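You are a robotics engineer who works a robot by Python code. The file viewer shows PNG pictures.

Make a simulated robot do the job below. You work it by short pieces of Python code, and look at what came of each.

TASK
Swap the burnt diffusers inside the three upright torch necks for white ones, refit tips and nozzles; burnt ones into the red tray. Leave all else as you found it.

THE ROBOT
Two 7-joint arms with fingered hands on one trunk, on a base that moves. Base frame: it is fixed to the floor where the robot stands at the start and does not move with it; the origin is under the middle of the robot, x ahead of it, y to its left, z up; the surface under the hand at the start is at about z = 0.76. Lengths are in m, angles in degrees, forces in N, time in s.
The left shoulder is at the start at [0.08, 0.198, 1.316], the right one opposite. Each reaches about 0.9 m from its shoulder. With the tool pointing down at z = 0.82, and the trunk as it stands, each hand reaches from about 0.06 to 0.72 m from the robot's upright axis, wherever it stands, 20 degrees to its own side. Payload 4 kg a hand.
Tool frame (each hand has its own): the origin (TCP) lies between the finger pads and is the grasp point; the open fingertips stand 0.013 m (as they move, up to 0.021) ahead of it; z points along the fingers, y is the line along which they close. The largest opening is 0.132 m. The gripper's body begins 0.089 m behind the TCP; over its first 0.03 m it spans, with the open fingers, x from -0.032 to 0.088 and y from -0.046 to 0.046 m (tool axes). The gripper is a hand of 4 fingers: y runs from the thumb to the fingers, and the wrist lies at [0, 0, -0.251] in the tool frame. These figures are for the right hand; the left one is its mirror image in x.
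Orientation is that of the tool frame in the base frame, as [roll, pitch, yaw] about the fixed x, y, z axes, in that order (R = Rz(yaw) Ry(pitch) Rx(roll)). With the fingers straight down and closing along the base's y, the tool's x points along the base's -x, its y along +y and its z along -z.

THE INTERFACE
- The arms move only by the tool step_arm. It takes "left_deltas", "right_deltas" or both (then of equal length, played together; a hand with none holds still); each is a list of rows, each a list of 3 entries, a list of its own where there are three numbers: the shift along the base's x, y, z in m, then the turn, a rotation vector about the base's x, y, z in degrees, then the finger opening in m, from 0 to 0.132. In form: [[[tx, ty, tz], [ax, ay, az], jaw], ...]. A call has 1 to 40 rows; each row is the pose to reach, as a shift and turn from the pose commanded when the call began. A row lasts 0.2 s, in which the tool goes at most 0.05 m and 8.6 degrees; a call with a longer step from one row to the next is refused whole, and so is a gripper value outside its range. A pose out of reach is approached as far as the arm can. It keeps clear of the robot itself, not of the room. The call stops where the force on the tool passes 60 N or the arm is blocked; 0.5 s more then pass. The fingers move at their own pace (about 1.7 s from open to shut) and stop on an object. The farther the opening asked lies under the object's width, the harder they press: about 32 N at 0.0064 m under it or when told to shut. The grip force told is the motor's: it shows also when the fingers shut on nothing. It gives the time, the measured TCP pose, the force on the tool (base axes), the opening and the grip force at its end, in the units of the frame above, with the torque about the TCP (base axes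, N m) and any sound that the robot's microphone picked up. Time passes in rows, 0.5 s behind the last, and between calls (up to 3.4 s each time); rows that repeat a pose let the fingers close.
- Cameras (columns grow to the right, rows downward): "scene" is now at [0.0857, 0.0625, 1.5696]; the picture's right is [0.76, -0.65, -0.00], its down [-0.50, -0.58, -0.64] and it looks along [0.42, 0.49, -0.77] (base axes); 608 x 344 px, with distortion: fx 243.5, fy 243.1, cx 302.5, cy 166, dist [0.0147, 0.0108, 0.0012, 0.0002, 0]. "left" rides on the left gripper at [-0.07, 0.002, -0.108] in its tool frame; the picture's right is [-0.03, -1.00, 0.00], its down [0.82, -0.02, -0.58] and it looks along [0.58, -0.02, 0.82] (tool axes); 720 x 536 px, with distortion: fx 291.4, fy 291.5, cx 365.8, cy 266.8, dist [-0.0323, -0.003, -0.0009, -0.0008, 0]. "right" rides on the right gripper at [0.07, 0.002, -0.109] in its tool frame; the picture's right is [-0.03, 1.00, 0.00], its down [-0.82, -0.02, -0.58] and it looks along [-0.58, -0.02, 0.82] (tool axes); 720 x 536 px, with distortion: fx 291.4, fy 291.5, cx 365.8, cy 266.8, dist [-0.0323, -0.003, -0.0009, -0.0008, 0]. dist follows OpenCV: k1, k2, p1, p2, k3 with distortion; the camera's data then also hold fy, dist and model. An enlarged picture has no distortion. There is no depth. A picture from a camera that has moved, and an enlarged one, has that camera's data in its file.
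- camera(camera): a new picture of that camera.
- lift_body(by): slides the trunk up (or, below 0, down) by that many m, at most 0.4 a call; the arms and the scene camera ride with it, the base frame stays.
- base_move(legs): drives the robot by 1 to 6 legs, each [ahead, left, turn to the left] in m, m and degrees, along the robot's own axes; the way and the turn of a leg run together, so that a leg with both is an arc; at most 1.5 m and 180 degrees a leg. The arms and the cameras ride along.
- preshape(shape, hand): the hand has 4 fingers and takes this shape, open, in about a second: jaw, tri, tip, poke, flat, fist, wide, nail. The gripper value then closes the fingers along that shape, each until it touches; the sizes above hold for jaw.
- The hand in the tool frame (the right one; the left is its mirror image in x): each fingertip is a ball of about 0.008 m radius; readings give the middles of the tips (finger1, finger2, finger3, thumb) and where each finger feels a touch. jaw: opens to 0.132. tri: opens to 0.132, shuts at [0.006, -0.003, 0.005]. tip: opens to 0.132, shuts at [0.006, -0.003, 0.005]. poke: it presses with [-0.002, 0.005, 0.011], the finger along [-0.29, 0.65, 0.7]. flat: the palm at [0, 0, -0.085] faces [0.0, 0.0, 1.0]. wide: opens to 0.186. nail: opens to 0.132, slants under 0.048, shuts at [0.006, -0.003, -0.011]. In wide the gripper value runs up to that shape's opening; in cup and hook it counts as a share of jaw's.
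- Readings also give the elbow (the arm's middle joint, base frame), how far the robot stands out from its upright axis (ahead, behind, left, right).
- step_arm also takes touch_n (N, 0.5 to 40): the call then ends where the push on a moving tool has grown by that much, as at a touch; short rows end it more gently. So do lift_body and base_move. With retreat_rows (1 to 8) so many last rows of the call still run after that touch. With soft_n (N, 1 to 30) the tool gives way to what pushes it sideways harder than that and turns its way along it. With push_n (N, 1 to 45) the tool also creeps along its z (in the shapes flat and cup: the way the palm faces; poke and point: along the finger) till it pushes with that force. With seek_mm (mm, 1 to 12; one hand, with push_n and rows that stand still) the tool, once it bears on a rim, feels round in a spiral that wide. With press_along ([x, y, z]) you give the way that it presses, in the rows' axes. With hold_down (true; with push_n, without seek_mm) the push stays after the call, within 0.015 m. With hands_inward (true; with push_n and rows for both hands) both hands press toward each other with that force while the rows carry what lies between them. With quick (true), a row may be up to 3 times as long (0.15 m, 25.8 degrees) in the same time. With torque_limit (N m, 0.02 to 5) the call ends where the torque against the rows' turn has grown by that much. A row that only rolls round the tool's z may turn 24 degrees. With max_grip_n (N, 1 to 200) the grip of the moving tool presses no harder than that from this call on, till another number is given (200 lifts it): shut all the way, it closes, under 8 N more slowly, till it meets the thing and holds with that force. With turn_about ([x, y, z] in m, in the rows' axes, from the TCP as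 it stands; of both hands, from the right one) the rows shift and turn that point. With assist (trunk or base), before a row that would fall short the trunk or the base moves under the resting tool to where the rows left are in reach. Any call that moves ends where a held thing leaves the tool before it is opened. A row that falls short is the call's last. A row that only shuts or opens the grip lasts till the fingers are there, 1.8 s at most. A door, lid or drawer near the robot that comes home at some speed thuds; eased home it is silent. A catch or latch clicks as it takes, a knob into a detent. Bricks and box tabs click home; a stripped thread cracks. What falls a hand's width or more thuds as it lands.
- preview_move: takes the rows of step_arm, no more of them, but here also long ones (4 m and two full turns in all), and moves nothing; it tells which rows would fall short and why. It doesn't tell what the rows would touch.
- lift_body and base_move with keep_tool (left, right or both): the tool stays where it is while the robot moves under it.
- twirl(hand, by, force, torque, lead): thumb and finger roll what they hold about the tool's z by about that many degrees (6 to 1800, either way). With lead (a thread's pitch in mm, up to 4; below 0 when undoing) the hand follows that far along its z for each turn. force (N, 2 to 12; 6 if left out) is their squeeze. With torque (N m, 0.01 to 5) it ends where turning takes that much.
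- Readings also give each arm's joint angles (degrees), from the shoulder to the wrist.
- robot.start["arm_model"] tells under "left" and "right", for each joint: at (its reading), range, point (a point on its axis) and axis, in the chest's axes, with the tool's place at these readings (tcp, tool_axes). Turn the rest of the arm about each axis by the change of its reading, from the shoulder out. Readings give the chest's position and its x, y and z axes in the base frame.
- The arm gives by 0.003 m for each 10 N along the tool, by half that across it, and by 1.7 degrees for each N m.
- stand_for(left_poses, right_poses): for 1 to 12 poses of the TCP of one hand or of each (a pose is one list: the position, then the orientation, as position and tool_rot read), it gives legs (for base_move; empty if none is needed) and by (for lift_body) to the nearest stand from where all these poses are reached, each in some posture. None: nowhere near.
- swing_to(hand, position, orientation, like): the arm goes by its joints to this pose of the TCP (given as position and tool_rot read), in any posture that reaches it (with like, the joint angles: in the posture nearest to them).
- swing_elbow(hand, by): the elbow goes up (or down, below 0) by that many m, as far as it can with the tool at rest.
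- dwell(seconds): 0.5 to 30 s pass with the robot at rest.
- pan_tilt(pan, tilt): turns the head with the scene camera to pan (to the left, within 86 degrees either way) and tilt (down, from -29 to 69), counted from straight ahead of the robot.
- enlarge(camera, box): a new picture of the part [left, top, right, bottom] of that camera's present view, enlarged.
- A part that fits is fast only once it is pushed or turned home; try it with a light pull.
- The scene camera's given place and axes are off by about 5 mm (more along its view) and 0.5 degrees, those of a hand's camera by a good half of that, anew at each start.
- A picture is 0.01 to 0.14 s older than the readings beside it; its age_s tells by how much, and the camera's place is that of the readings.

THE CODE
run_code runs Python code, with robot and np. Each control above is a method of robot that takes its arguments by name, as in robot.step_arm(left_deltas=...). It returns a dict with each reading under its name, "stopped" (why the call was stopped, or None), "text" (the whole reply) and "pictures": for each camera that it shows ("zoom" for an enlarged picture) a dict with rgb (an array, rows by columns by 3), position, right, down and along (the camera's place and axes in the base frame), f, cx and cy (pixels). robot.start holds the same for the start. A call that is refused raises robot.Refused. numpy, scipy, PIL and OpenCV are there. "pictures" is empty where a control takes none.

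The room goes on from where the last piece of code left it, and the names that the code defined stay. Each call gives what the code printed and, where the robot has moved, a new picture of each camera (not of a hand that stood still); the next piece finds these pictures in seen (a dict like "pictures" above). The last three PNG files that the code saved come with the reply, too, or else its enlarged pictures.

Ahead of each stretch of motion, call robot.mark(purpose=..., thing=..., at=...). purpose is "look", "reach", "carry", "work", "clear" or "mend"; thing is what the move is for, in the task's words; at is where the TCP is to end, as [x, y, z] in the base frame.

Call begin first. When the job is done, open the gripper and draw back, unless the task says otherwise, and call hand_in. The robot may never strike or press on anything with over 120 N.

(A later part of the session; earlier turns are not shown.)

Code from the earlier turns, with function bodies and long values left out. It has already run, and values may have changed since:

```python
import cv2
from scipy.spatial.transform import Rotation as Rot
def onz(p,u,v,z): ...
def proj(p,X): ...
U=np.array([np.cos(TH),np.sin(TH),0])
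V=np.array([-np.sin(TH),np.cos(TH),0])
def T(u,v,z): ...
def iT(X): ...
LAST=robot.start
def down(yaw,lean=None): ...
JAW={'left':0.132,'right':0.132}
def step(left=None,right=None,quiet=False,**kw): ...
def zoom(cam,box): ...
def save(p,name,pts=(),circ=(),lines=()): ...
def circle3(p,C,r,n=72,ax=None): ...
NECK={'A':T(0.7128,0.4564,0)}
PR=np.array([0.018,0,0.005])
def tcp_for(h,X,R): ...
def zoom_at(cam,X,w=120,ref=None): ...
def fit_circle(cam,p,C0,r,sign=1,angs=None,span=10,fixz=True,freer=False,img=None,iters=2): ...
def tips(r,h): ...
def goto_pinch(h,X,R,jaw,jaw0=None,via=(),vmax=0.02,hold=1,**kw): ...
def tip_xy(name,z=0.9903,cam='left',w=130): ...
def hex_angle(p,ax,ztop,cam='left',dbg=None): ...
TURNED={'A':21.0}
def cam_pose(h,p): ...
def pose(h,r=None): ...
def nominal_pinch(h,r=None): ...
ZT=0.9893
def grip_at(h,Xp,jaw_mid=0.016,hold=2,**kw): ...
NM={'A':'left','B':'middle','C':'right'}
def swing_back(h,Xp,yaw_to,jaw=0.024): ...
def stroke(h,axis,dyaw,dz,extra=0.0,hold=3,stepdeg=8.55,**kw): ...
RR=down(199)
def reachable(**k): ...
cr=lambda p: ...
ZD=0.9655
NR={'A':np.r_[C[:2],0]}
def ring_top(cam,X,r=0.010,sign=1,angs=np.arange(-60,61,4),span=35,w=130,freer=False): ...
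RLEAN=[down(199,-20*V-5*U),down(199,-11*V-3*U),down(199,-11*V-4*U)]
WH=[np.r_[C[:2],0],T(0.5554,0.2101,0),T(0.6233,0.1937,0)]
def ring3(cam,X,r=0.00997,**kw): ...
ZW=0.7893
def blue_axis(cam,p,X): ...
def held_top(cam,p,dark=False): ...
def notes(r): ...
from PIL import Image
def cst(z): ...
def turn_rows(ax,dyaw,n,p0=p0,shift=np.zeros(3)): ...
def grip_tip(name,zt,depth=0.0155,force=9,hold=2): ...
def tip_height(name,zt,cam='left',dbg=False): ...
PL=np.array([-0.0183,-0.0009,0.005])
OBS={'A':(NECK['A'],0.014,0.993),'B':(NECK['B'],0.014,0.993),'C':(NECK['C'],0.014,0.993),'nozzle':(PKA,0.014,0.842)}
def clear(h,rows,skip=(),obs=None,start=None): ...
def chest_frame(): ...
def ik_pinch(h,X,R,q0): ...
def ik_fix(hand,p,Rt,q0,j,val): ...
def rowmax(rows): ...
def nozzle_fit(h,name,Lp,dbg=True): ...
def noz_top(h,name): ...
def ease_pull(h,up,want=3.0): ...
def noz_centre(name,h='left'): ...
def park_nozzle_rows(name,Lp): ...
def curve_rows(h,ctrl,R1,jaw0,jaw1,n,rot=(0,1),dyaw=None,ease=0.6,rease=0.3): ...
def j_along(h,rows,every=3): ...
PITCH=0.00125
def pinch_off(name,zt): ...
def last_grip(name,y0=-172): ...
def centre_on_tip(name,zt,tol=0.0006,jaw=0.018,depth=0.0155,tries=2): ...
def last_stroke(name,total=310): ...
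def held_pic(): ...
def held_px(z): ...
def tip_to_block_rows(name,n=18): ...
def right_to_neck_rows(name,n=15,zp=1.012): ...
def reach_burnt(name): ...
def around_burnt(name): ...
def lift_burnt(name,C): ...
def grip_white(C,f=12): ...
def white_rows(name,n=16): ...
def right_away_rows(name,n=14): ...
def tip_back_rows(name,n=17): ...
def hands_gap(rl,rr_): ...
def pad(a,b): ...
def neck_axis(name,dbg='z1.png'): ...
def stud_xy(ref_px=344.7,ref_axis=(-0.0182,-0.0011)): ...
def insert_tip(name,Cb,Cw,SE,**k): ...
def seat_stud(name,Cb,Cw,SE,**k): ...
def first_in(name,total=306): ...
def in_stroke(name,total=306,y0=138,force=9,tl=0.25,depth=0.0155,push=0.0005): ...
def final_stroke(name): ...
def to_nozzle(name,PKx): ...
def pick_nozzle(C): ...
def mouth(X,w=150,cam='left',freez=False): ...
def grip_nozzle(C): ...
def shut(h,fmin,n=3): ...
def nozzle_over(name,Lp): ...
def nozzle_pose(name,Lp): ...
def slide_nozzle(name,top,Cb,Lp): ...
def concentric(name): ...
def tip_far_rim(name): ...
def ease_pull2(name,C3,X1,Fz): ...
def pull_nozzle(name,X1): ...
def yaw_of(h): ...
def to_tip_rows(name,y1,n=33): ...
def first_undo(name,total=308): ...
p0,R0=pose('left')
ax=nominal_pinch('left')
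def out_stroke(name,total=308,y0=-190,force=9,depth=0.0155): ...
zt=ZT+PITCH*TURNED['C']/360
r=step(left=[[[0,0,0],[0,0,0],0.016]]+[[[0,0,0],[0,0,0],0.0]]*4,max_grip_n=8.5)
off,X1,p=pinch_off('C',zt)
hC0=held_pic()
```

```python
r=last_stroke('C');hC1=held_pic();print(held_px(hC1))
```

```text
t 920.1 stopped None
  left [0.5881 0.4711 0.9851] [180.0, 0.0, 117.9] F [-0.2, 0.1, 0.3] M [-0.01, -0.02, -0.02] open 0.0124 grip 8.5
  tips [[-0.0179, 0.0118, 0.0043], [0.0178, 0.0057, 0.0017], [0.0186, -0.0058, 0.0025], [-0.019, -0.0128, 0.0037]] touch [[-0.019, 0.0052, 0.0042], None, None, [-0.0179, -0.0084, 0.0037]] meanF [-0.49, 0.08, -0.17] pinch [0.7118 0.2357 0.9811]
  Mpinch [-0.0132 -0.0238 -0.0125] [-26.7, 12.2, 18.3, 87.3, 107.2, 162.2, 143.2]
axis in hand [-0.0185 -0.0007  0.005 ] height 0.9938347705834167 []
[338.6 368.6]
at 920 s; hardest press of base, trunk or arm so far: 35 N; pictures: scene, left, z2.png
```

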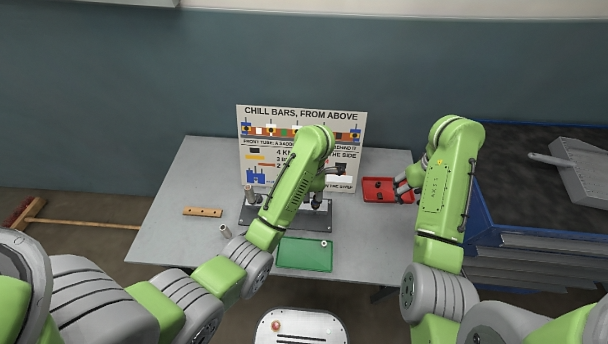

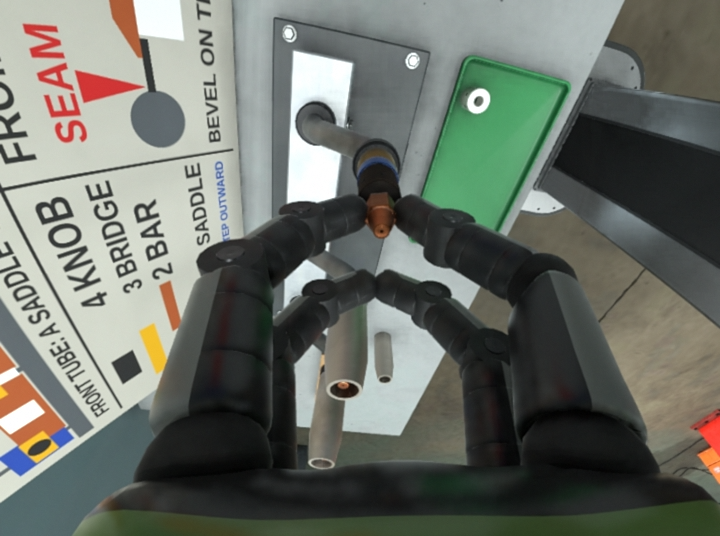

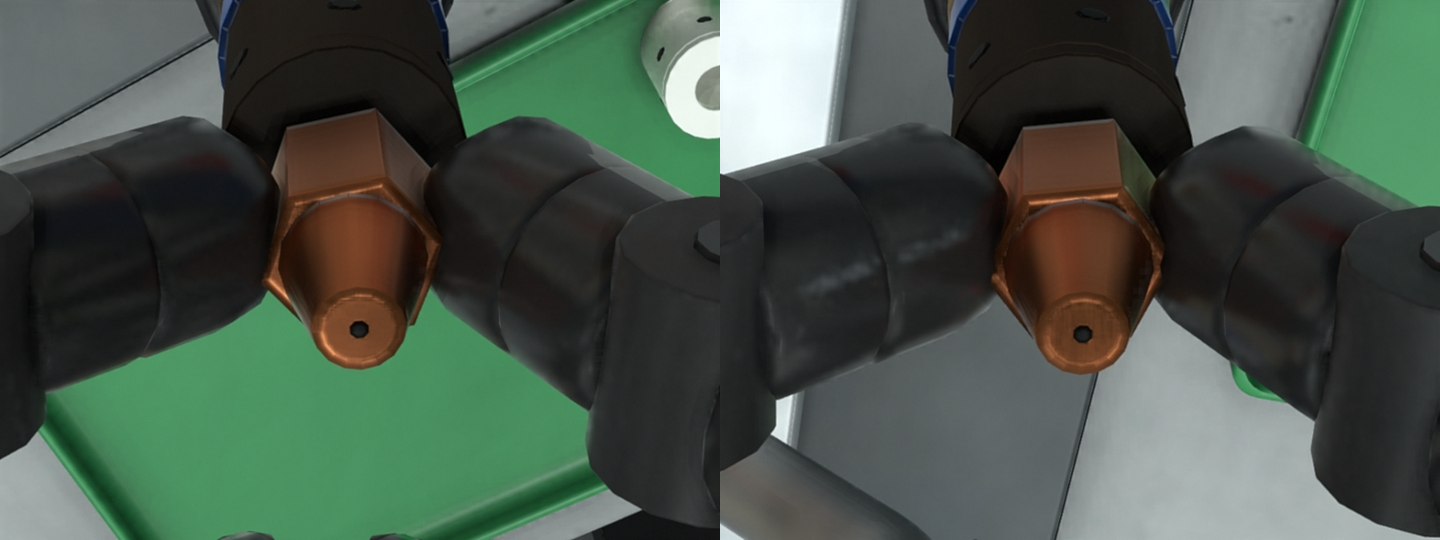

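```python
z0=nominal_pinch('left')[2];zC_start=z0
r=step(left=[[[0,0,z],[0,0,0],0.0] for z in (0.001,0.002,0.004,0.006,0.009)],touch_n=3);tips(r,'left');print('rose',nominal_pinch('left')[2]-z0,notes(r))
hC2=held_pic();print(held_px(hC2))
S=Image.new('RGB',(1440,540));S.paste(Image.fromarray(hC1['rgb']),(0,0));S.paste(Image.fromarray(hC2['rgb']),(720,0));S.save('z2.png')
RT=down(118);WAIT=T(0.712,0.635,0);P0=nominal_pinch('left');NR['C']=NECK['C']+T(0.0035,-0.0015,0);OBS['C']=(NECK['C'],0.011,0.9655)
rl=curve_rows('left',[P0+[0,0,0.06],NECK['B']+[0,0,1.06],NECK['A']+[0,0,1.06],T(0.712,0.63,1.06),WAIT+[0,0,0.95],WAIT+[0,0,0.825]],RT,0,0,20,ease=0.8)
P1=nominal_pinch('right')
rr_=[[[0,0,0],[0,0,0],JAW['right']]]*7+curve_rows('right',[P1+T(0,0.1,0.0),NR['C']+T(0,-0.03,1.035),NR['C']+[0,0,1.0]],RR,JAW['right'],0.036,13,ease=0.8)
p0,R0=pose('left');St=np.array([p0+rw[0]+R0.apply(PL)-[0,0,0.0145] for rw in rl])
print('stud over',[min(max(np.linalg.norm(b[:2]-NECK[n][:2])-0.021,b[2]-0.994) for b in St) for n in 'AB'],hands_gap(rl,rr_))
print(rowmax(rl),clear('left',rl),rowmax(rr_),clear('right',rr_));J=j_along('left',rl);print(reachable(left_deltas=rl,right_deltas=rr_))
```

```text
t 921.5 stopped None
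  left [0.5879 0.4715 0.993 ] [180.0, -0.1, 117.9] F [0.2, -0.3, -0.4] M [-0.01, 0.06, -0.01] open 0.0123 grip 8.9
  tips [[-0.0179, 0.0118, 0.0043], [0.0178, 0.0057, 0.0017], [0.0186, -0.0058, 0.0025], [-0.019, -0.0128, 0.0037]] touch [[-0.0191, 0.0062, 0.0035], None, None, [-0.0185, -0.0087, 0.0049]] meanF None pinch [0.7117 0.2361 0.989 ]
rose 0.00925486008881482 []
[337.8 367.6]
stud over [np.float64(0.029728510725645085), np.float64(0.033399043254241256)] 0.28623718621734484
(np.float64(0.0396), np.float64(0.01)) {'A': (0.0408, 9), 'B': (0.0325, 3), 'C': (0.0233, 0), 'nozzle': (0.0617, 19), 'placard': (0.0808, 19)} (np.float64(0.0295), np.float64(0.02)) {'A': (0.1539, 19), 'B': (0.0516, 19), 'C': (0.0291, 19), 'nozzle': (0.3198, 19), 'placard': (0.0862, 19)}
j min [-26. -18.  30.  51. 107. 105. 110.   0.] max [ 27.   7.  75.  79. 147. 163. 142.   0.]
True
at 921 s; hardest press of base, trunk or arm so far: 35 N; pictures: scene, left, z2.png
```

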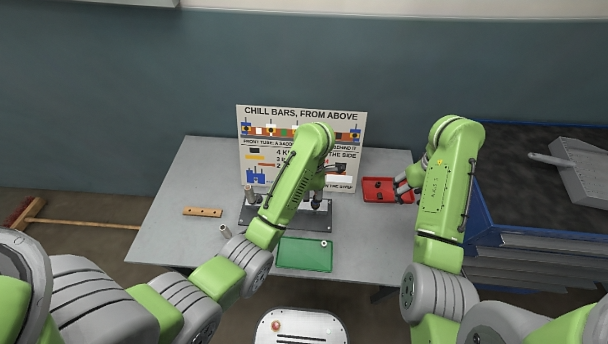

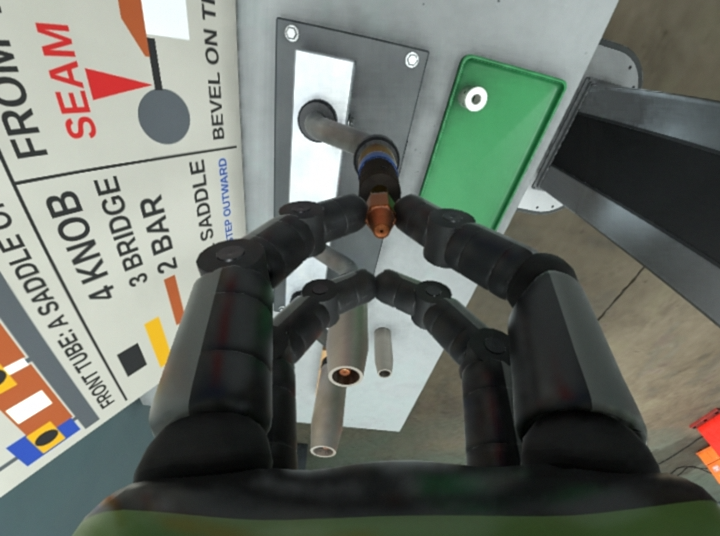

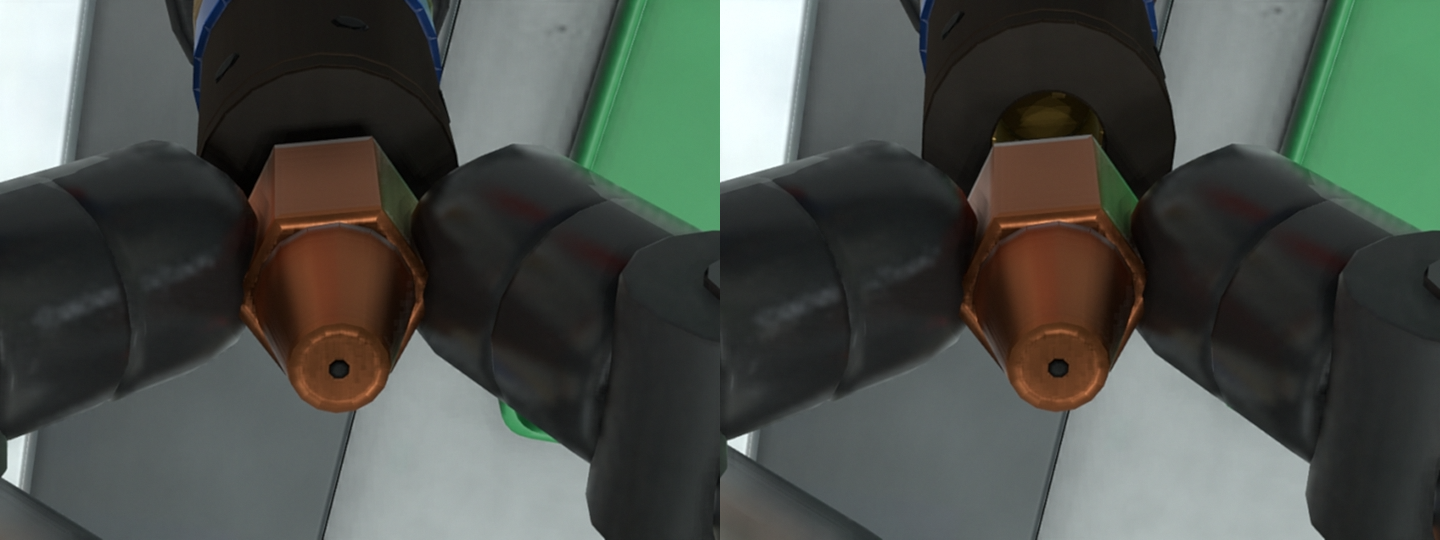

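```python
robot.mark(purpose='carry',thing='tip of the right torch neck',at=tcp_for('left',WAIT+[0,0,0.825],RT).tolist())
r=step(left=rl+rl[-1:],right=rr_);tips(r,'left');print(held_px(held_pic()))
if r['stopped'] is None:
    C,rr,res,p=ring_top('right',NR['C']+[0,0,ZD],r=0.0044,sign=-1,angs=np.arange(0,360,8),span=40,freer=True);print('hole',iT(C),rr,res)
    if res<0.1 and np.linalg.norm(C[:2]-NR['C'][:2])<0.004:
        NR['C']=np.r_[(2*C[:2]+NR['C'][:2])/3,0];C=around_burnt('C');print(held_px(held_pic()))
```

```text
t 926.8 stopped None
  left [0.459  0.8475 0.8321] [180.0, 0.0, 117.9] F [0.0, -0.2, -1.1] M [-0.01, -0.01, -0.01] open 0.0124 grip 8.6
  right [0.6152 0.4587 1.0049] [-179.9, -0.2, -161.0] F [0.6, 0.2, 0.1] M [0.01, 0.02, 0.0] open 0.0373 grip 0.1
  tips [[-0.0179, 0.0118, 0.0043], [0.0178, 0.0057, 0.0017], [0.0186, -0.0058, 0.0025], [-0.019, -0.0128, 0.0037]] touch [[-0.0192, 0.0064, 0.0045], None, None, [-0.0187, -0.0071, 0.0047]] meanF None pinch [0.7123 0.6336 0.8281]
[334.4 367.5]
hole [0.7128 0.2345 0.9655] 0.004078310638676776 0.06746291890844577
t 928.2 stopped None
  right [0.6148 0.4621 0.9604] [-179.9, -0.2, -161.0] F [0.2, -0.7, -0.2] M [-0.02, 0.02, -0.01] open 0.0336 grip 0.0
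  tips [[0.0187, 0.0247, 0.0052], [-0.018, 0.0254, 0.0043], [-0.0178, -0.0254, 0.0062], [0.0189, -0.0248, 0.0058]] touch None meanF None pinch [0.7129 0.2367 0.955 ]
[0.7133 0.2358 0.9655] 0.01 0.02399498571088038 [0.7142 0.2369 0.9555]
[334.4 367.5]
at 928 s; hardest press of base, trunk or arm so far: 35 N; pictures: scene, right, left, ring.png
```

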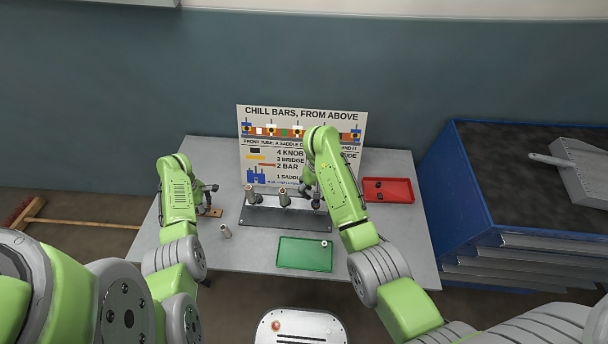

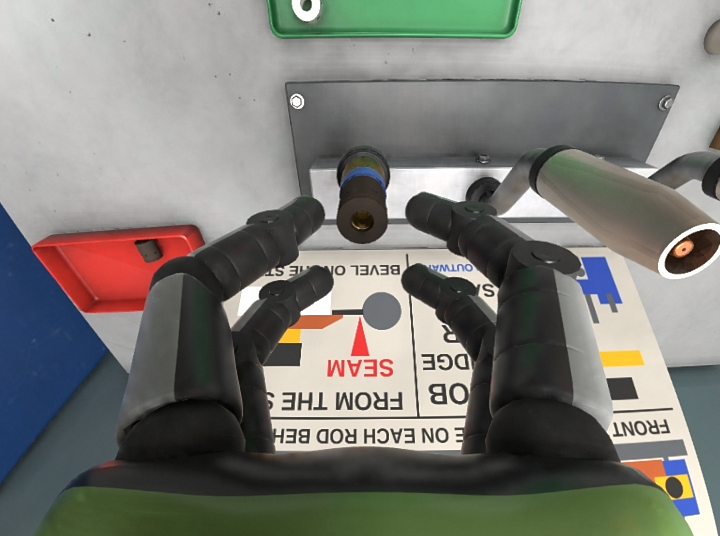

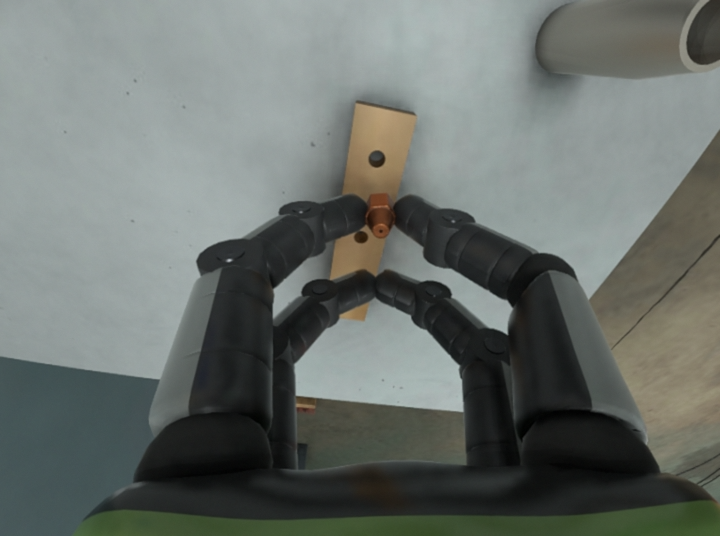

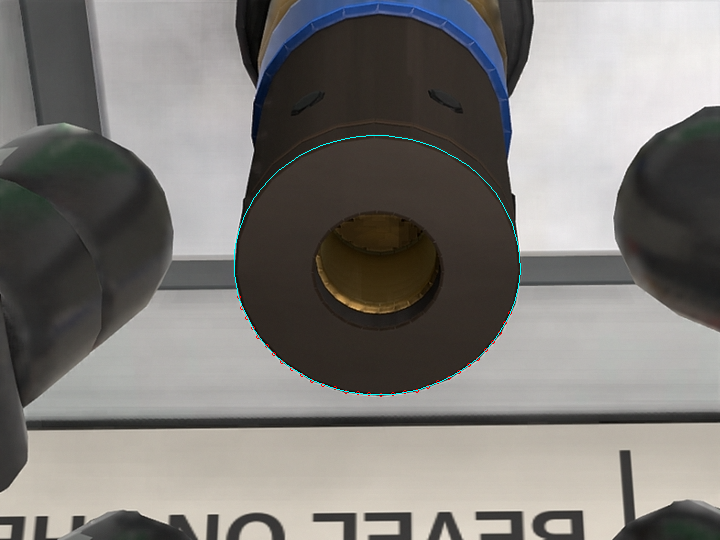

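```python
q=cr(seen['right'])
print([np.round(iT(onz(q,u,v,0.787))[:2],4).tolist() for u,v in ((33,245),(200,228),(74,311))])
sc=robot.camera(camera='scene')['pictures']['scene'];zs_=zoom('scene',[350,160,430,215]);save(zs_,'z1.png')
s0=robot.start['pictures']['scene']
for nm,pic in (('now',zs_),):
    im=np.asarray(pic['rgb']).astype(float);m=(im[...,0]>1.8*im[...,1])&(im[...,0]>90);ys,xs=np.nonzero(m)
    W=np.array([iT(onz(pic,x,y,0.785))[:2] for x,y in zip(xs[::7],ys[::7])]);print(nm,cv2.minAreaRect((W*1000).astype(np.float32)))
im=np.asarray(s0['rgb']).astype(float);m=(im[...,0]>1.8*im[...,1])&(im[...,0]>90);n,lab,st,cen=cv2.connectedComponentsWithStats(m.astype(np.uint8))
u,v=proj(s0,T(0.88,-0.06,0.78))[0];print(u,v,[(st[i].tolist()) for i in range(1,n) if st[i,4]>40])
i=min(range(1,n),key=lambda i:np.hypot(*(cen[i]-[u,v]))+1e3*(st[i,4]<40));ys,xs=np.nonzero(lab==i)
W=np.array([iT(onz(s0,x,y,0.785))[:2] for x,y in zip(xs,ys)]);print('start',cv2.minAreaRect((W*1000).astype(np.float32)))
print(LAST['chest position'],[RLEAN[k].as_euler('xyz',degrees=True).round(1) for k in range(3)] )
```

```text
[[0.8211, -0.1585], [0.805, 0.0541], [0.9271, -0.1716]]
now ((866.454833984375, -47.25305938720703), (118.73262786865234, 204.4981231689453), 2.9260549545288086)
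417.43499826023356 172.1814362461637 [[384, 103, 8, 8, 42], [388, 155, 56, 37, 1137]]
start ((870.0560302734375, -52.2125244140625), (124.42688751220703, 199.3451690673828), 0.4109249711036682)
[0.1407, 0.3205, 1.4173] [array([-174.8,   20. , -160.1]), array([-177. ,   11. , -160.7]), array([-176. ,   11. , -160.6])]
at 928 s; hardest press of base, trunk or arm so far: 35 N; pictures: z1.png
```

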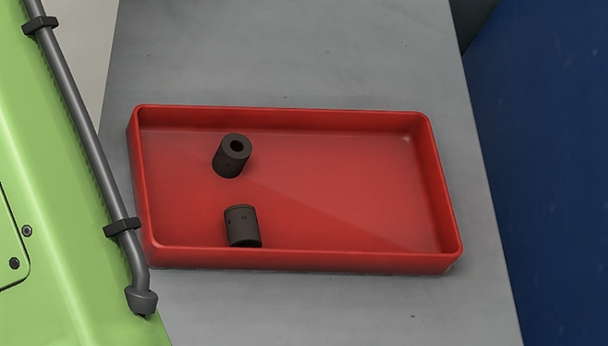

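```python
r=grip_at('right',np.r_[C[:2],0.956]+T(-0.0006,0,0),jaw_mid=0.026,hold=5,max_grip_n=13)
if r['right_finger_force']<10: shut('right',10,n=2)
robot.mark(purpose='carry',thing='burnt diffuser of the right torch neck',at=tcp_for('right',T(0.85,-0.088,0.78),RLEAN[0]).tolist())
r=step(right=[[[0,0,z],[0,0,0],0.0] for z in (0.002,0.006,0.011,0.016,0.021,0.026,0.031,0.036)],touch_n=8);tips(r,'right')
p=zoom_at('right',NR['C']+[0,0,0.985],w=130);H,rr,res=held_top('right',p,dark=True);t0,R0=pose('right');print('in hand',R0.inv().apply(H-t0),rr,res);save(p,'z2.png')
SP=T(0.850,-0.088,0)
Rl=Rot.from_rotvec(np.radians(-16)*V+np.radians(-3)*U)*RR
print('tool z',iT(Rl.apply([0,0,1])),iT(RLEAN[0].apply([0,0,1])),iT(RLEAN[2].apply([0,0,1])))
P0=nominal_pinch('right')
rows=curve_rows('right',[P0+[0,0,0.04],T(0.73,0.10,1.03),T(0.82,-0.085,0.98),SP+[0,0,0.90],SP+[0,0,0.85],SP+[0,0,0.795]],Rl,0,0,18,rot=(0.2,0.85),ease=0.85)
print(rowmax(rows),np.round([iT(t0+rw[0]+(Rot.from_rotvec(np.radians(rw[1]))*R0).apply(PR)) for rw in rows],3))
rows2=rows+[[(np.array(rows[-1][0])-[0,0,0.016]).tolist(),rows[-1][1],0.0]]
print(reachable(right_deltas=rows2),held_px(held_pic()));J=j_along('right',rows2)
```

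```text
shift [-1.5903 -1.0702  0.4651]
t 931.0 stopped None
  right [0.6124 0.4603 0.9591] [-179.9, -0.2, -161.0] F [-1.1, -0.1, -0.7] M [-0.04, 0.0, -0.03] open 0.0119 grip 5.6
  tips [[0.018, 0.0153, 0.0056], [-0.0176, 0.0056, 0.0036], [-0.0186, -0.0052, 0.0043], [0.0176, -0.0156, 0.0054]] touch [[0.0157, 0.0107, 0.0052], None, None, [0.0169, -0.0098, 0.0045]] meanF [-0.33, -0.33, 0.17] pinch [0.7111 0.2357 0.9537]
  tips [[0.018, 0.0153, 0.0056], [-0.0177, 0.006, 0.0051], [-0.019, -0.0058, 0.0037], [0.0176, -0.0156, 0.0054]] touch [[0.0154, 0.01, 0.005], None, None, [0.0167, -0.0104, 0.0047]] meanF [-0.99, -0.47, 0.33] pinch [0.7112 0.2357 0.9539]
  grip 5.1
t 935.4 stopped None
  right [0.6112 0.46   0.9981] [-179.9, -0.2, -161.0] F [0.4, -1.5, -0.3] M [0.02, -0.02, -0.01] open 0.0112 grip 5.9
  tips [[0.018, 0.0153, 0.0056], [-0.0177, 0.006, 0.0051], [-0.019, -0.0058, 0.0037], [0.0176, -0.0156, 0.0054]] touch [[0.0159, 0.0091, 0.004], None, None, [0.016, -0.0105, 0.0044]] meanF None pinch [0.7098 0.2358 0.9927]
in hand [ 0.0188 -0.0006 -0.005 ] 0.0041878270413387205 0.1434767705611084
tool z [ 0.2755 -0.0517 -0.9599] [ 0.3416 -0.0854 -0.936 ] [ 0.1907 -0.0693 -0.9792]
(np.float64(0.0379), np.float64(1.61)) [[ 0.711  0.233  1.   ]
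 [ 0.714  0.222  1.009]
 [ 0.718  0.203  1.013]
 [ 0.725  0.178  1.015]
 [ 0.733  0.15   1.014]
 [ 0.744  0.119  1.009]
 [ 0.756  0.086  1.002]
 [ 0.769  0.053  0.992]
 [ 0.784  0.02   0.978]
 [ 0.799 -0.01   0.961]
 [ 0.813 -0.038  0.941]
 [ 0.827 -0.06   0.917]
 [ 0.838 -0.076  0.89 ]
 [ 0.845 -0.084  0.863]
 [ 0.849 -0.087  0.838]
 [ 0.85  -0.088  0.817]
 [ 0.85  -0.088  0.803]
 [ 0.85  -0.088  0.795]]
True [331.4 366.3]
j min [-23.  -5. -12.  34. 121.  65.  41.   0.] max [ 15.  41.  62.  57. 163. 146.  57.   1.]
at 935 s; hardest press of base, trunk or arm so far: 35 N; pictures: scene, right, z2.png
```

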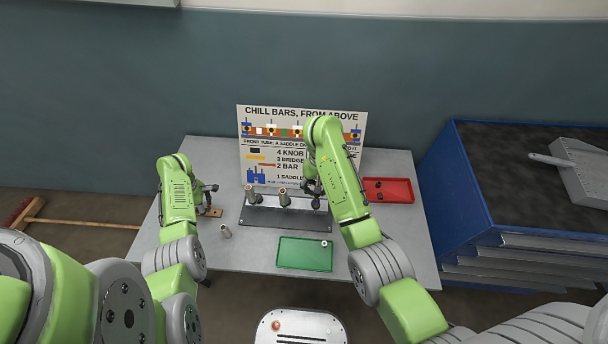

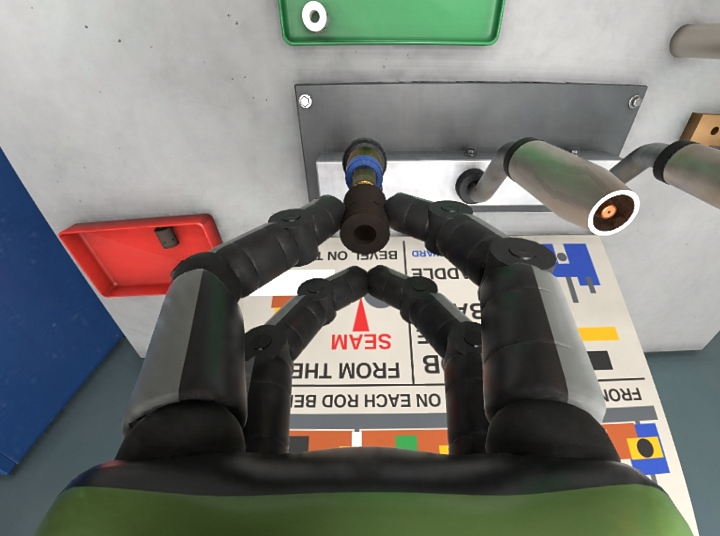

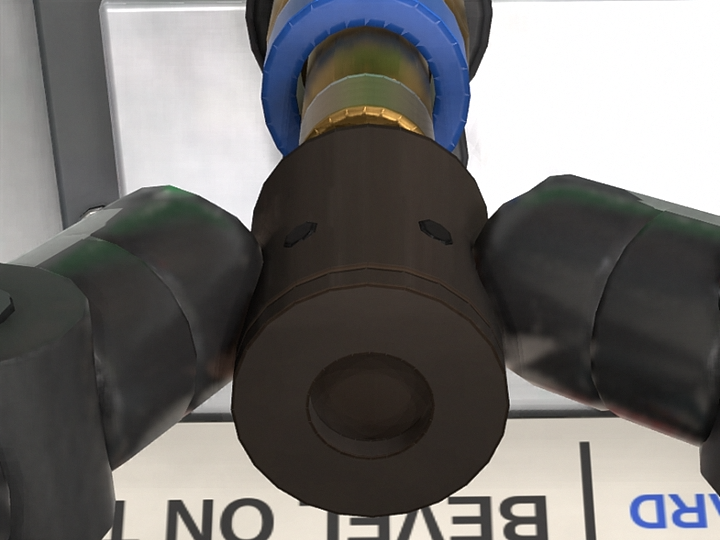

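```python
rows=curve_rows('right',[P0+T(0,-0.03,0.012),T(0.72,0.09,0.97),T(0.80,-0.08,0.88),SP+[0,0,0.87],SP+[0,0,0.84],SP+[0,0,0.795]],Rl,0,0,17,rot=(0.2,0.85),ease=0.85)
Pp=np.array([iT(t0+rw[0]+(Rot.from_rotvec(np.radians(rw[1]))*R0).apply(PR)) for rw in rows]);print(np.round(Pp,3))
cc=clear('right',[[a,b,0.02] for a,b,c in rows]);print(cc)
if min(cc[n][0] for n in 'ABC')>0.008 and reachable(right_deltas=rows):
    r=step(right=rows);tips(r,'right');print(notes(r),r['right_joint angles'])
    if r['stopped'] is None:
        r=step(right=[[[0,0,-0.002*i],[0,0,0],0.0] for i in range(1,11)],touch_n=2.2);tips(r,'right');print(iT(nominal_pinch('right')),notes(r))
print(held_px(held_pic()))
```

```text
[[ 0.711  0.228  0.994]
 [ 0.712  0.214  0.994]
 [ 0.715  0.194  0.991]
 [ 0.72   0.17   0.985]
 [ 0.727  0.143  0.976]
 [ 0.735  0.113  0.965]
 [ 0.746  0.082  0.953]
 [ 0.758  0.051  0.939]
 [ 0.772  0.02   0.924]
 [ 0.787 -0.009  0.908]
 [ 0.803 -0.035  0.892]
 [ 0.819 -0.058  0.876]
 [ 0.834 -0.076  0.857]
 [ 0.845 -0.085  0.837]
 [ 0.849 -0.088  0.817]
 [ 0.85  -0.088  0.803]
 [ 0.85  -0.088  0.795]]
{'A': (0.1627, 0), 'B': (0.0615, 0), 'C': (0.0206, 1), 'nozzle': (0.3281, 0), 'placard': (-0.0397, 16)}
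t 940.0 stopped None
  right [0.8467 0.1989 0.8031] [-176.8, 16.1, -160.6] F [0.2, 0.2, -0.2] M [0.01, 0.03, 0.01] open 0.0101 grip 6.5
  tips [[0.0179, 0.0143, 0.0053], [-0.0177, 0.006, 0.0051], [-0.0181, -0.006, 0.0045], [0.0178, -0.0144, 0.0045]] touch [[0.016, 0.0085, 0.005], None, None, [0.0157, -0.0096, 0.0052]] meanF None pinch [ 0.8495 -0.088   0.7935]
[] [15.1, 27.7, 10.6, 37.0, 162.5, 69.1, 55.1]
t 942.5 stopped stopped in row 10 (right hand): the force on the tool changed by as much as was asked; the commanded pose now lies on the row's line, as far along as the tool got
  right [0.8481 0.1995 0.7885] [-176.8, 16.1, -160.6] F [0.0, -0.6, 0.3] M [0.02, 0.0, 0.05] open 0.0095 grip 7.2
  tips [[0.0179, 0.0143, 0.0053], [-0.0177, 0.006, 0.0051], [-0.0177, -0.0047, 0.0047], [0.0178, -0.0144, 0.0045]] touch [[0.0166, 0.0091, 0.0058], None, None, [0.0163, -0.0091, 0.0049]] meanF None pinch [ 0.8511 -0.0879  0.7789]
[ 0.8522 -0.0888  0.7786] ["stopped in row 10 (right hand): the force on the tool changed by as much as was asked; the commanded pose now lies on the row's line, as far along as the tool got"]
[331.4 366.3]
at 942 s; hardest press of base, trunk or arm so far: 35 N; pictures: scene, right, 2012_zoom.png
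```

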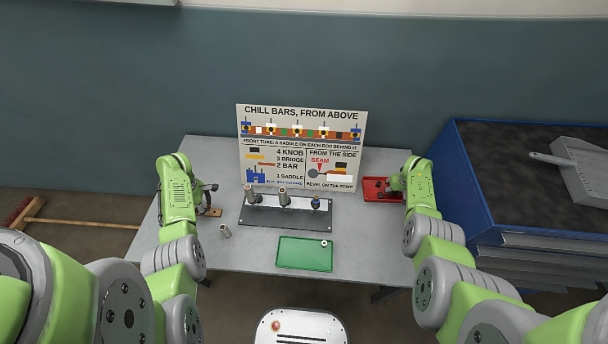

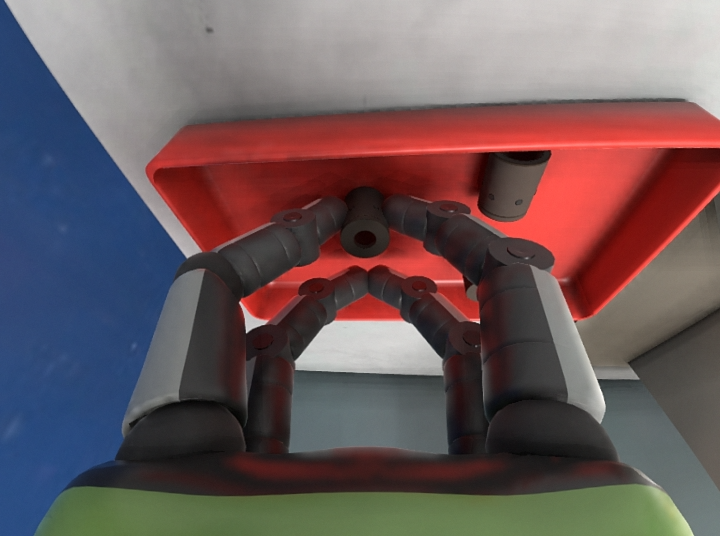

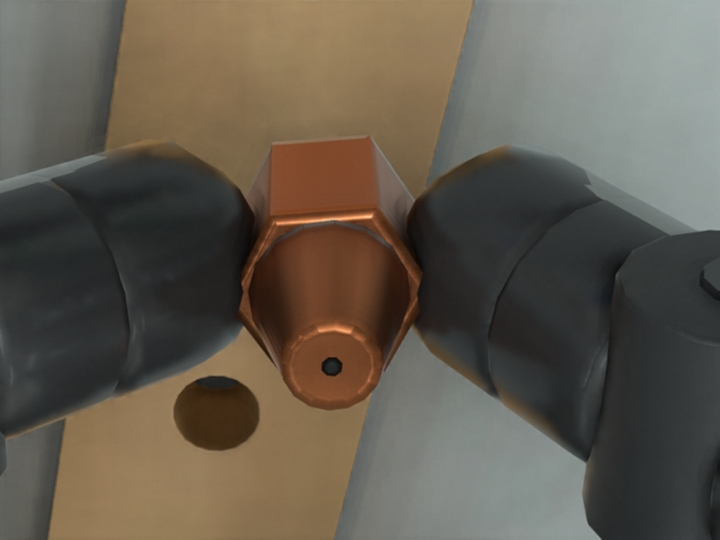

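```python
p0,R0=pose('right');P0=nominal_pinch('right')
robot.mark(purpose='clear',thing='burnt diffuser of the right torch neck',at=(p0+[0,0,0.05]).tolist())
r=step(right=[[[0,0,0.001],[0,0,0],0.032]]*2);tips(r,'right')
P0=nominal_pinch('right')
rows=curve_rows('right',[P0+[0,0,0.10],T(0.74,-0.02,0.90),T(0.60,0.08,0.88),WH[2]+T(-0.01,-0.01,0.86),WH[2]+[0,0,0.812]],RR,0.032,0.032,17,rot=(0.1,0.7),ease=0.8)
cc=clear('right',rows);print(rowmax(rows),cc);J=j_along('right',rows)
robot.mark(purpose='reach',thing='white diffuser',at=tcp_for('right',WH[2]+[0,0,0.782],RR).tolist())
if min(cc[n][0] for n in 'ABC')>0.01 and reachable(right_deltas=rows):
    r=step(right=rows+rows[-1:]);tips(r,'right');print(r['right_joint angles'],held_px(held_pic()))
    C,rr,res,p=ring_top('right',WH[2]+[0,0,ZW],sign=-1,angs=np.arange(-100,101,5),span=45,freer=True);print(iT(C),rr,res)
    pz=zoom_at('right',WH[2]+[0,0,0.775],w=240);save(pz,'z1.png')
```

```text
t 943.4 stopped None
  right [0.8472 0.2001 0.7899] [-176.8, 16.1, -160.6] F [0.5, 0.6, -0.7] M [0.03, 0.0, 0.03] open 0.0202 grip 0.1
  tips [[0.0179, 0.0186, 0.0053], [-0.018, 0.0117, 0.0053], [-0.017, -0.0115, 0.0044], [0.018, -0.0204, 0.0053]] touch None meanF None pinch [ 0.8504 -0.0879  0.7799]
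(np.float64(0.0368), np.float64(1.85)) {'A': (0.1926, 16), 'B': (0.0884, 16), 'C': (0.023, 16), 'nozzle': (0.2872, 16), 'placard': (-0.0409, 0)}
j min [-23. -20.   8.  36. 138.  68.  46.   0.] max [ 15.  30.  41.  78. 163. 122.  77.   0.]
t 947.6 stopped None
  right [0.5398 0.3923 0.8169] [180.0, 0.0, -160.9] F [0.3, -1.0, 0.4] M [-0.02, 0.04, -0.02] open 0.0329 grip 0.1
  tips [[0.0186, 0.0242, 0.0051], [-0.0173, 0.023, 0.005], [-0.0182, -0.0236, 0.0054], [0.0181, -0.0242, 0.004]] touch None meanF None pinch [0.6198 0.1952 0.8123]
[-23.1, -13.2, 30.0, 74.4, 144.0, 111.0, 76.7] [334.9 366. ]
[0.6245 0.1951 0.7893] 0.01008682939101537 0.022850996879293997
at 948 s; hardest press of base, trunk or arm so far: 35 N; pictures: scene, right, ring.png, z1.png
```

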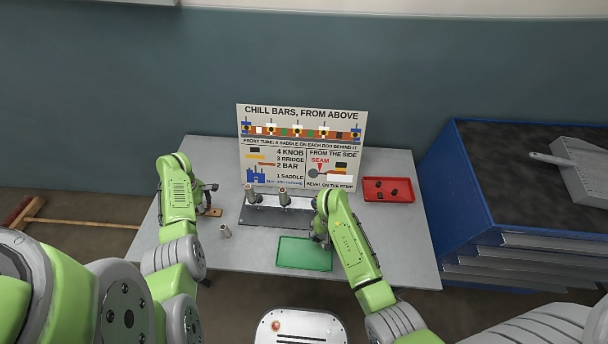

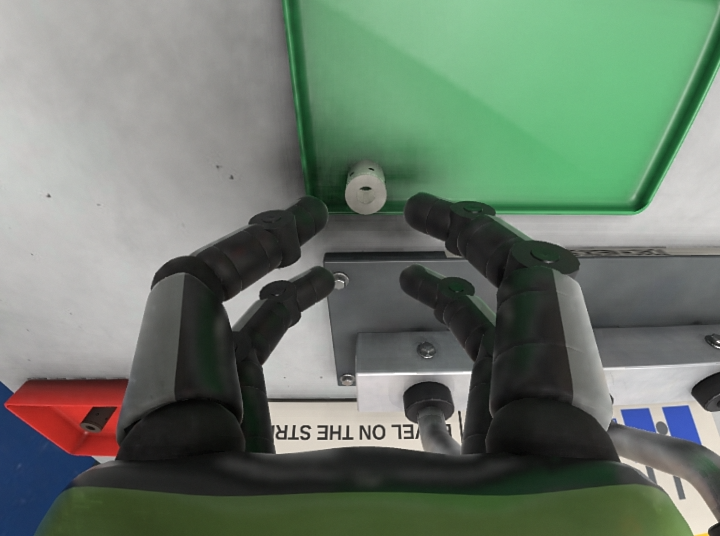

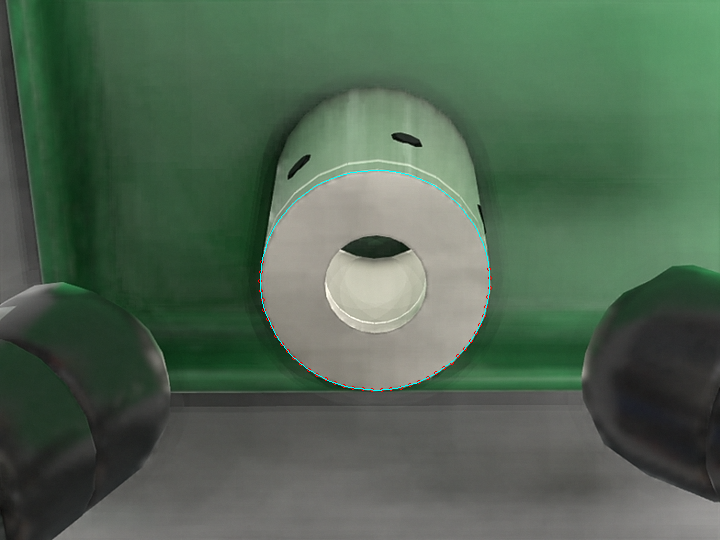

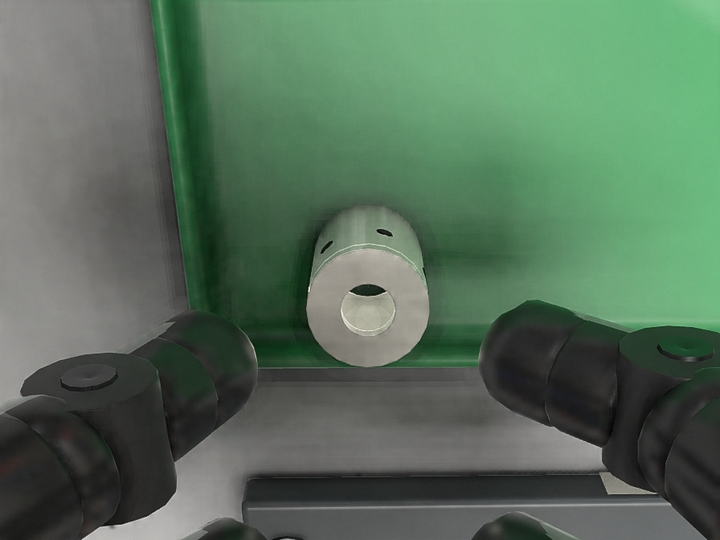

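```python
WH[2]=np.r_[C[:2],0]
rows=goto_pinch('right',WH[2]+[0,0,0.782],RR,0.029,0.032,vmax=0.008,hold=2)
r=step(right=rows,touch_n=2.5);tips(r,'right')
C,res,p=ring3('right',WH[2]+[0,0,ZW],sign=-1,angs=np.arange(-100,101,5),span=30);t0,R0=pose('right');print('white top',iT(C),res,iT(nominal_pinch('right')),'in hand',R0.inv().apply(C-t0))
```

```text
t 949.9 stopped None
  right [0.5403 0.3933 0.7875] [180.0, 0.0, -160.8] F [-0.3, -0.8, -0.4] M [-0.04, 0.0, -0.02] open 0.0296 grip 0.1
  tips [[0.019, 0.0221, 0.0051], [-0.0179, 0.0217, 0.005], [-0.0176, -0.0218, 0.0055], [0.0178, -0.0228, 0.0054]] touch None meanF [-0.13, -0.1, -0.27] pinch [0.6205 0.1956 0.7823]
white top [0.6225 0.1931 0.7898] 0.015654091198592443 [0.6224 0.1938 0.7817] in hand [ 0.0179 -0.0006 -0.0031]
at 950 s; hardest press of base, trunk or arm so far: 35 N; pictures: scene, right, ring.png
```

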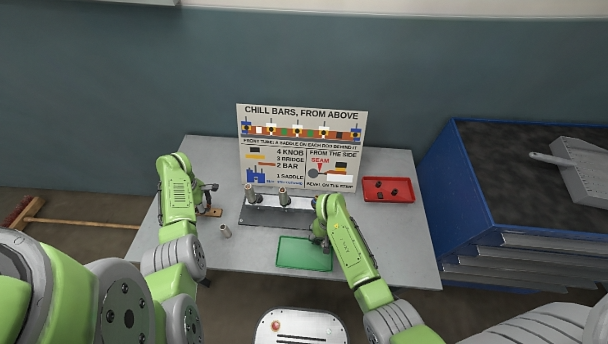

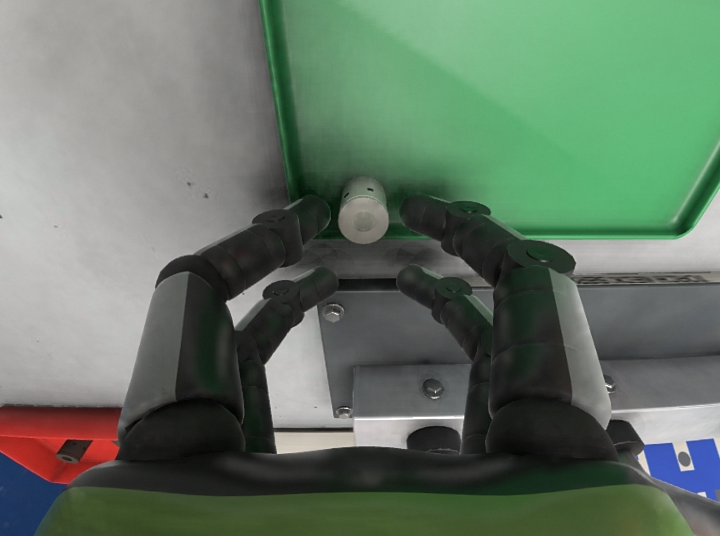

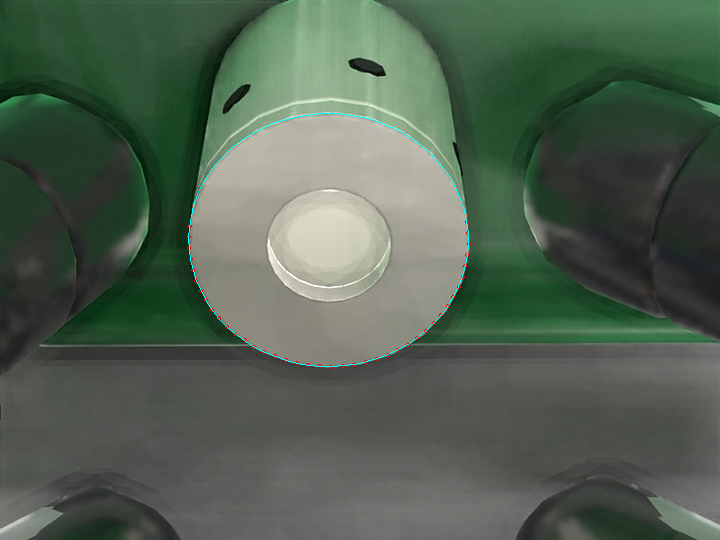

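```python
r=step(right=[[[0,0,0],[0,0,0],0.025]]+[[[0,0,0],[0,0,0],0.0]]*6,max_grip_n=12);tips(r,'right')
if r['right_finger_force']<10 and r['right_opening']>0.013: r=shut('right',10,n=2)
def white_in_hand():
    t0,R0=pose('right');X=t0+R0.apply([0.018,0,-0.003])
    C,res,p=ring3('right',X,sign=0,angs=np.r_[np.arange(-60,61,5),np.arange(130,231,5)],span=14);return C,R0.inv().apply(C-t0),res,p
C,ih,res,p=white_in_hand();print('in hand',ih,res,r['right_finger_force'])
P0=nominal_pinch('right');v=iT(NR['C'])[1]
rows=curve_rows('right',[P0+[0,0,0.05],T(0.605,0.20,0.88),T(0.60,v,1.0),T(0.665,v,1.04),NR['C']+[0,0,1.03],NR['C']+[0,0,0.9905]],RR,0,0,15,ease=0.8)
cc=clear('right',[[a,b,0.02] for a,b,c in rows]);print(rowmax(rows),cc);J=j_along('right',rows)
```

```text
t 952.4 stopped None
  right [0.5404 0.3934 0.7876] [180.0, 0.0, -160.9] F [0.2, -0.2, 0.4] M [-0.01, -0.01, 0.03] open 0.01 grip 11.8
  tips [[0.018, 0.0151, 0.0056], [-0.0184, 0.0042, 0.004], [-0.0183, -0.0055, 0.0045], [0.0179, -0.0143, 0.005]] touch [[0.0187, 0.01, 0.0048], None, None, [0.0176, -0.0095, 0.0046]] meanF [-0.13, -0.09, 0.14] pinch [0.6211 0.1964 0.7823]
in hand [ 0.0204  0.0005 -0.0079] 0.05393405167430313 11.8
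(np.float64(0.029), np.float64(0.01)) {'A': (0.1557, 14), 'B': (0.0542, 14), 'C': (0.0176, 14), 'nozzle': (0.2896, 2), 'placard': (0.0869, 14)}
j min [-26. -19.  26.  57. 116. 105.  51.   0.] max [-23.   0.  64.  79. 147. 152.  79.   0.]
at 952 s; hardest press of base, trunk or arm so far: 35 N; pictures: scene, right, ring.png
```

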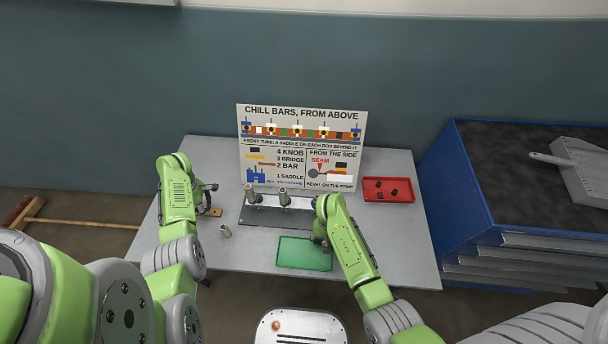

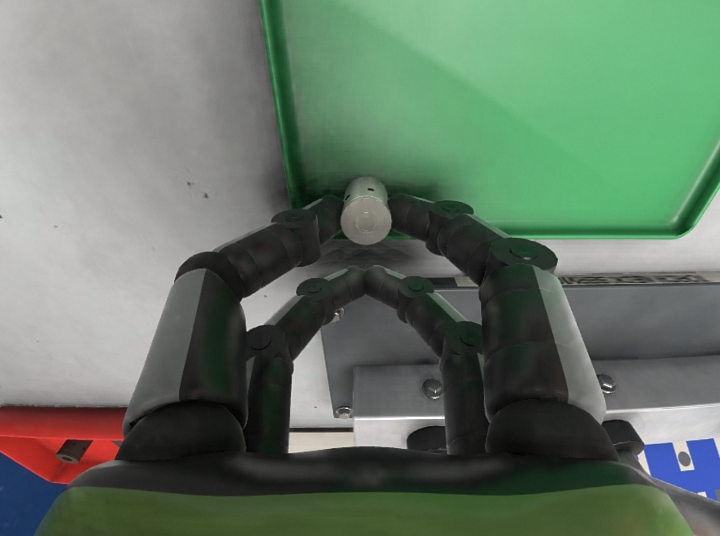

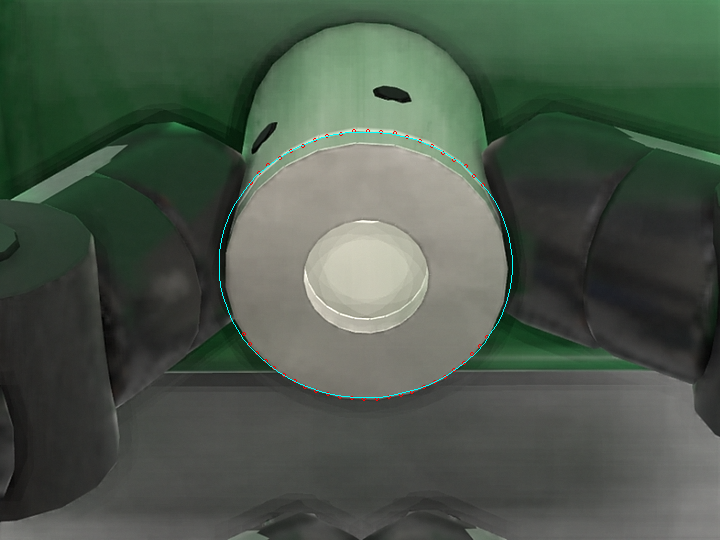

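```python
def held_top2(p,ztool=-0.0033):
    t,R=cam_pose('right',p);X=t+R.apply([0.018,0,ztool]);yaw=np.degrees(np.arctan2((X-p['position'])@V,(X-p['position'])@U))
    C,rr,E,res=fit_circle('right',p,X,0.00997,sign=-1,angs=yaw+np.r_[np.arange(60,116,4),np.arange(-115,-59,4)],span=22,freer=False,iters=3)
    C,rr,E,res=fit_circle('right',p,C,0.0044,sign=0,angs=yaw+np.arange(0,360,6),span=7,freer=True,iters=2)
    return C,rr,res
def white_offset(name,zc=0.975):
    p_=zoom_at('right',NR[name]+[0,0,zc],w=130)
    B,rs=blue_axis('right',p_,NR[name]);H,rr,res=held_top2(p_)
    q=cr(p_);yaw=np.degrees(np.arctan2((H-q['position'])@V,(H-q['position'])@U))
    Cb,rb,Eb,resb=fit_circle('right',p_,H-[0,0,0.024],0.00997,sign=-1,angs=yaw+np.arange(115,246,5),span=18,iters=3)
    print('blue',iT(B),rs,'top',iT(H),round(rr,5),round(res,2),'bottom',iT(Cb),round(resb,2))
    save(p_,'z1.png',pts=Eb,lines=[circle3(q,Cb,rb),circle3(q,H,rr),circle3(q,B,rs[0])]);return B,H,Cb
robot.mark(purpose='carry',thing='white diffuser',at=tcp_for('right',NR['C']+[0,0,0.957],RR).tolist())
if min(v[0] for v in cc.values())>0.008 and reachable(right_deltas=rows):
    r=step(right=rows+rows[-1:]*2);tips(r,'right');print(r['right_joint angles'],held_px(held_pic()))
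    B,H,Cb=white_offset('C')
```

```text
t 956.3 stopped None
  right [0.6148 0.4619 0.9958] [-179.9, -0.1, -160.8] F [-0.1, -1.0, -0.1] M [-0.02, 0.01, -0.02] open 0.01 grip 11.8
  tips [[0.018, 0.0151, 0.0056], [-0.0184, 0.0042, 0.004], [-0.0183, -0.0055, 0.0045], [0.0179, -0.0143, 0.005]] touch [[0.0182, 0.0097, 0.0052], None, None, [0.0184, -0.0092, 0.0053]] meanF [-0.09, -0.02, -0.27] pinch [0.7137 0.2369 0.9905]
[-23.5, -0.5, 53.2, 57.9, 123.6, 143.3, 56.7] [334.9 366. ]
blue [0.7121 0.235  0.9415] [0.0106 0.0071] top [0.7173 0.2358 0.9981] 0.00439 0.15 bottom [0.7181 0.2367 0.9741] 0.16
at 956 s; hardest press of base, trunk or arm so far: 35 N; pictures: scene, right, blue.png, z1.png
```

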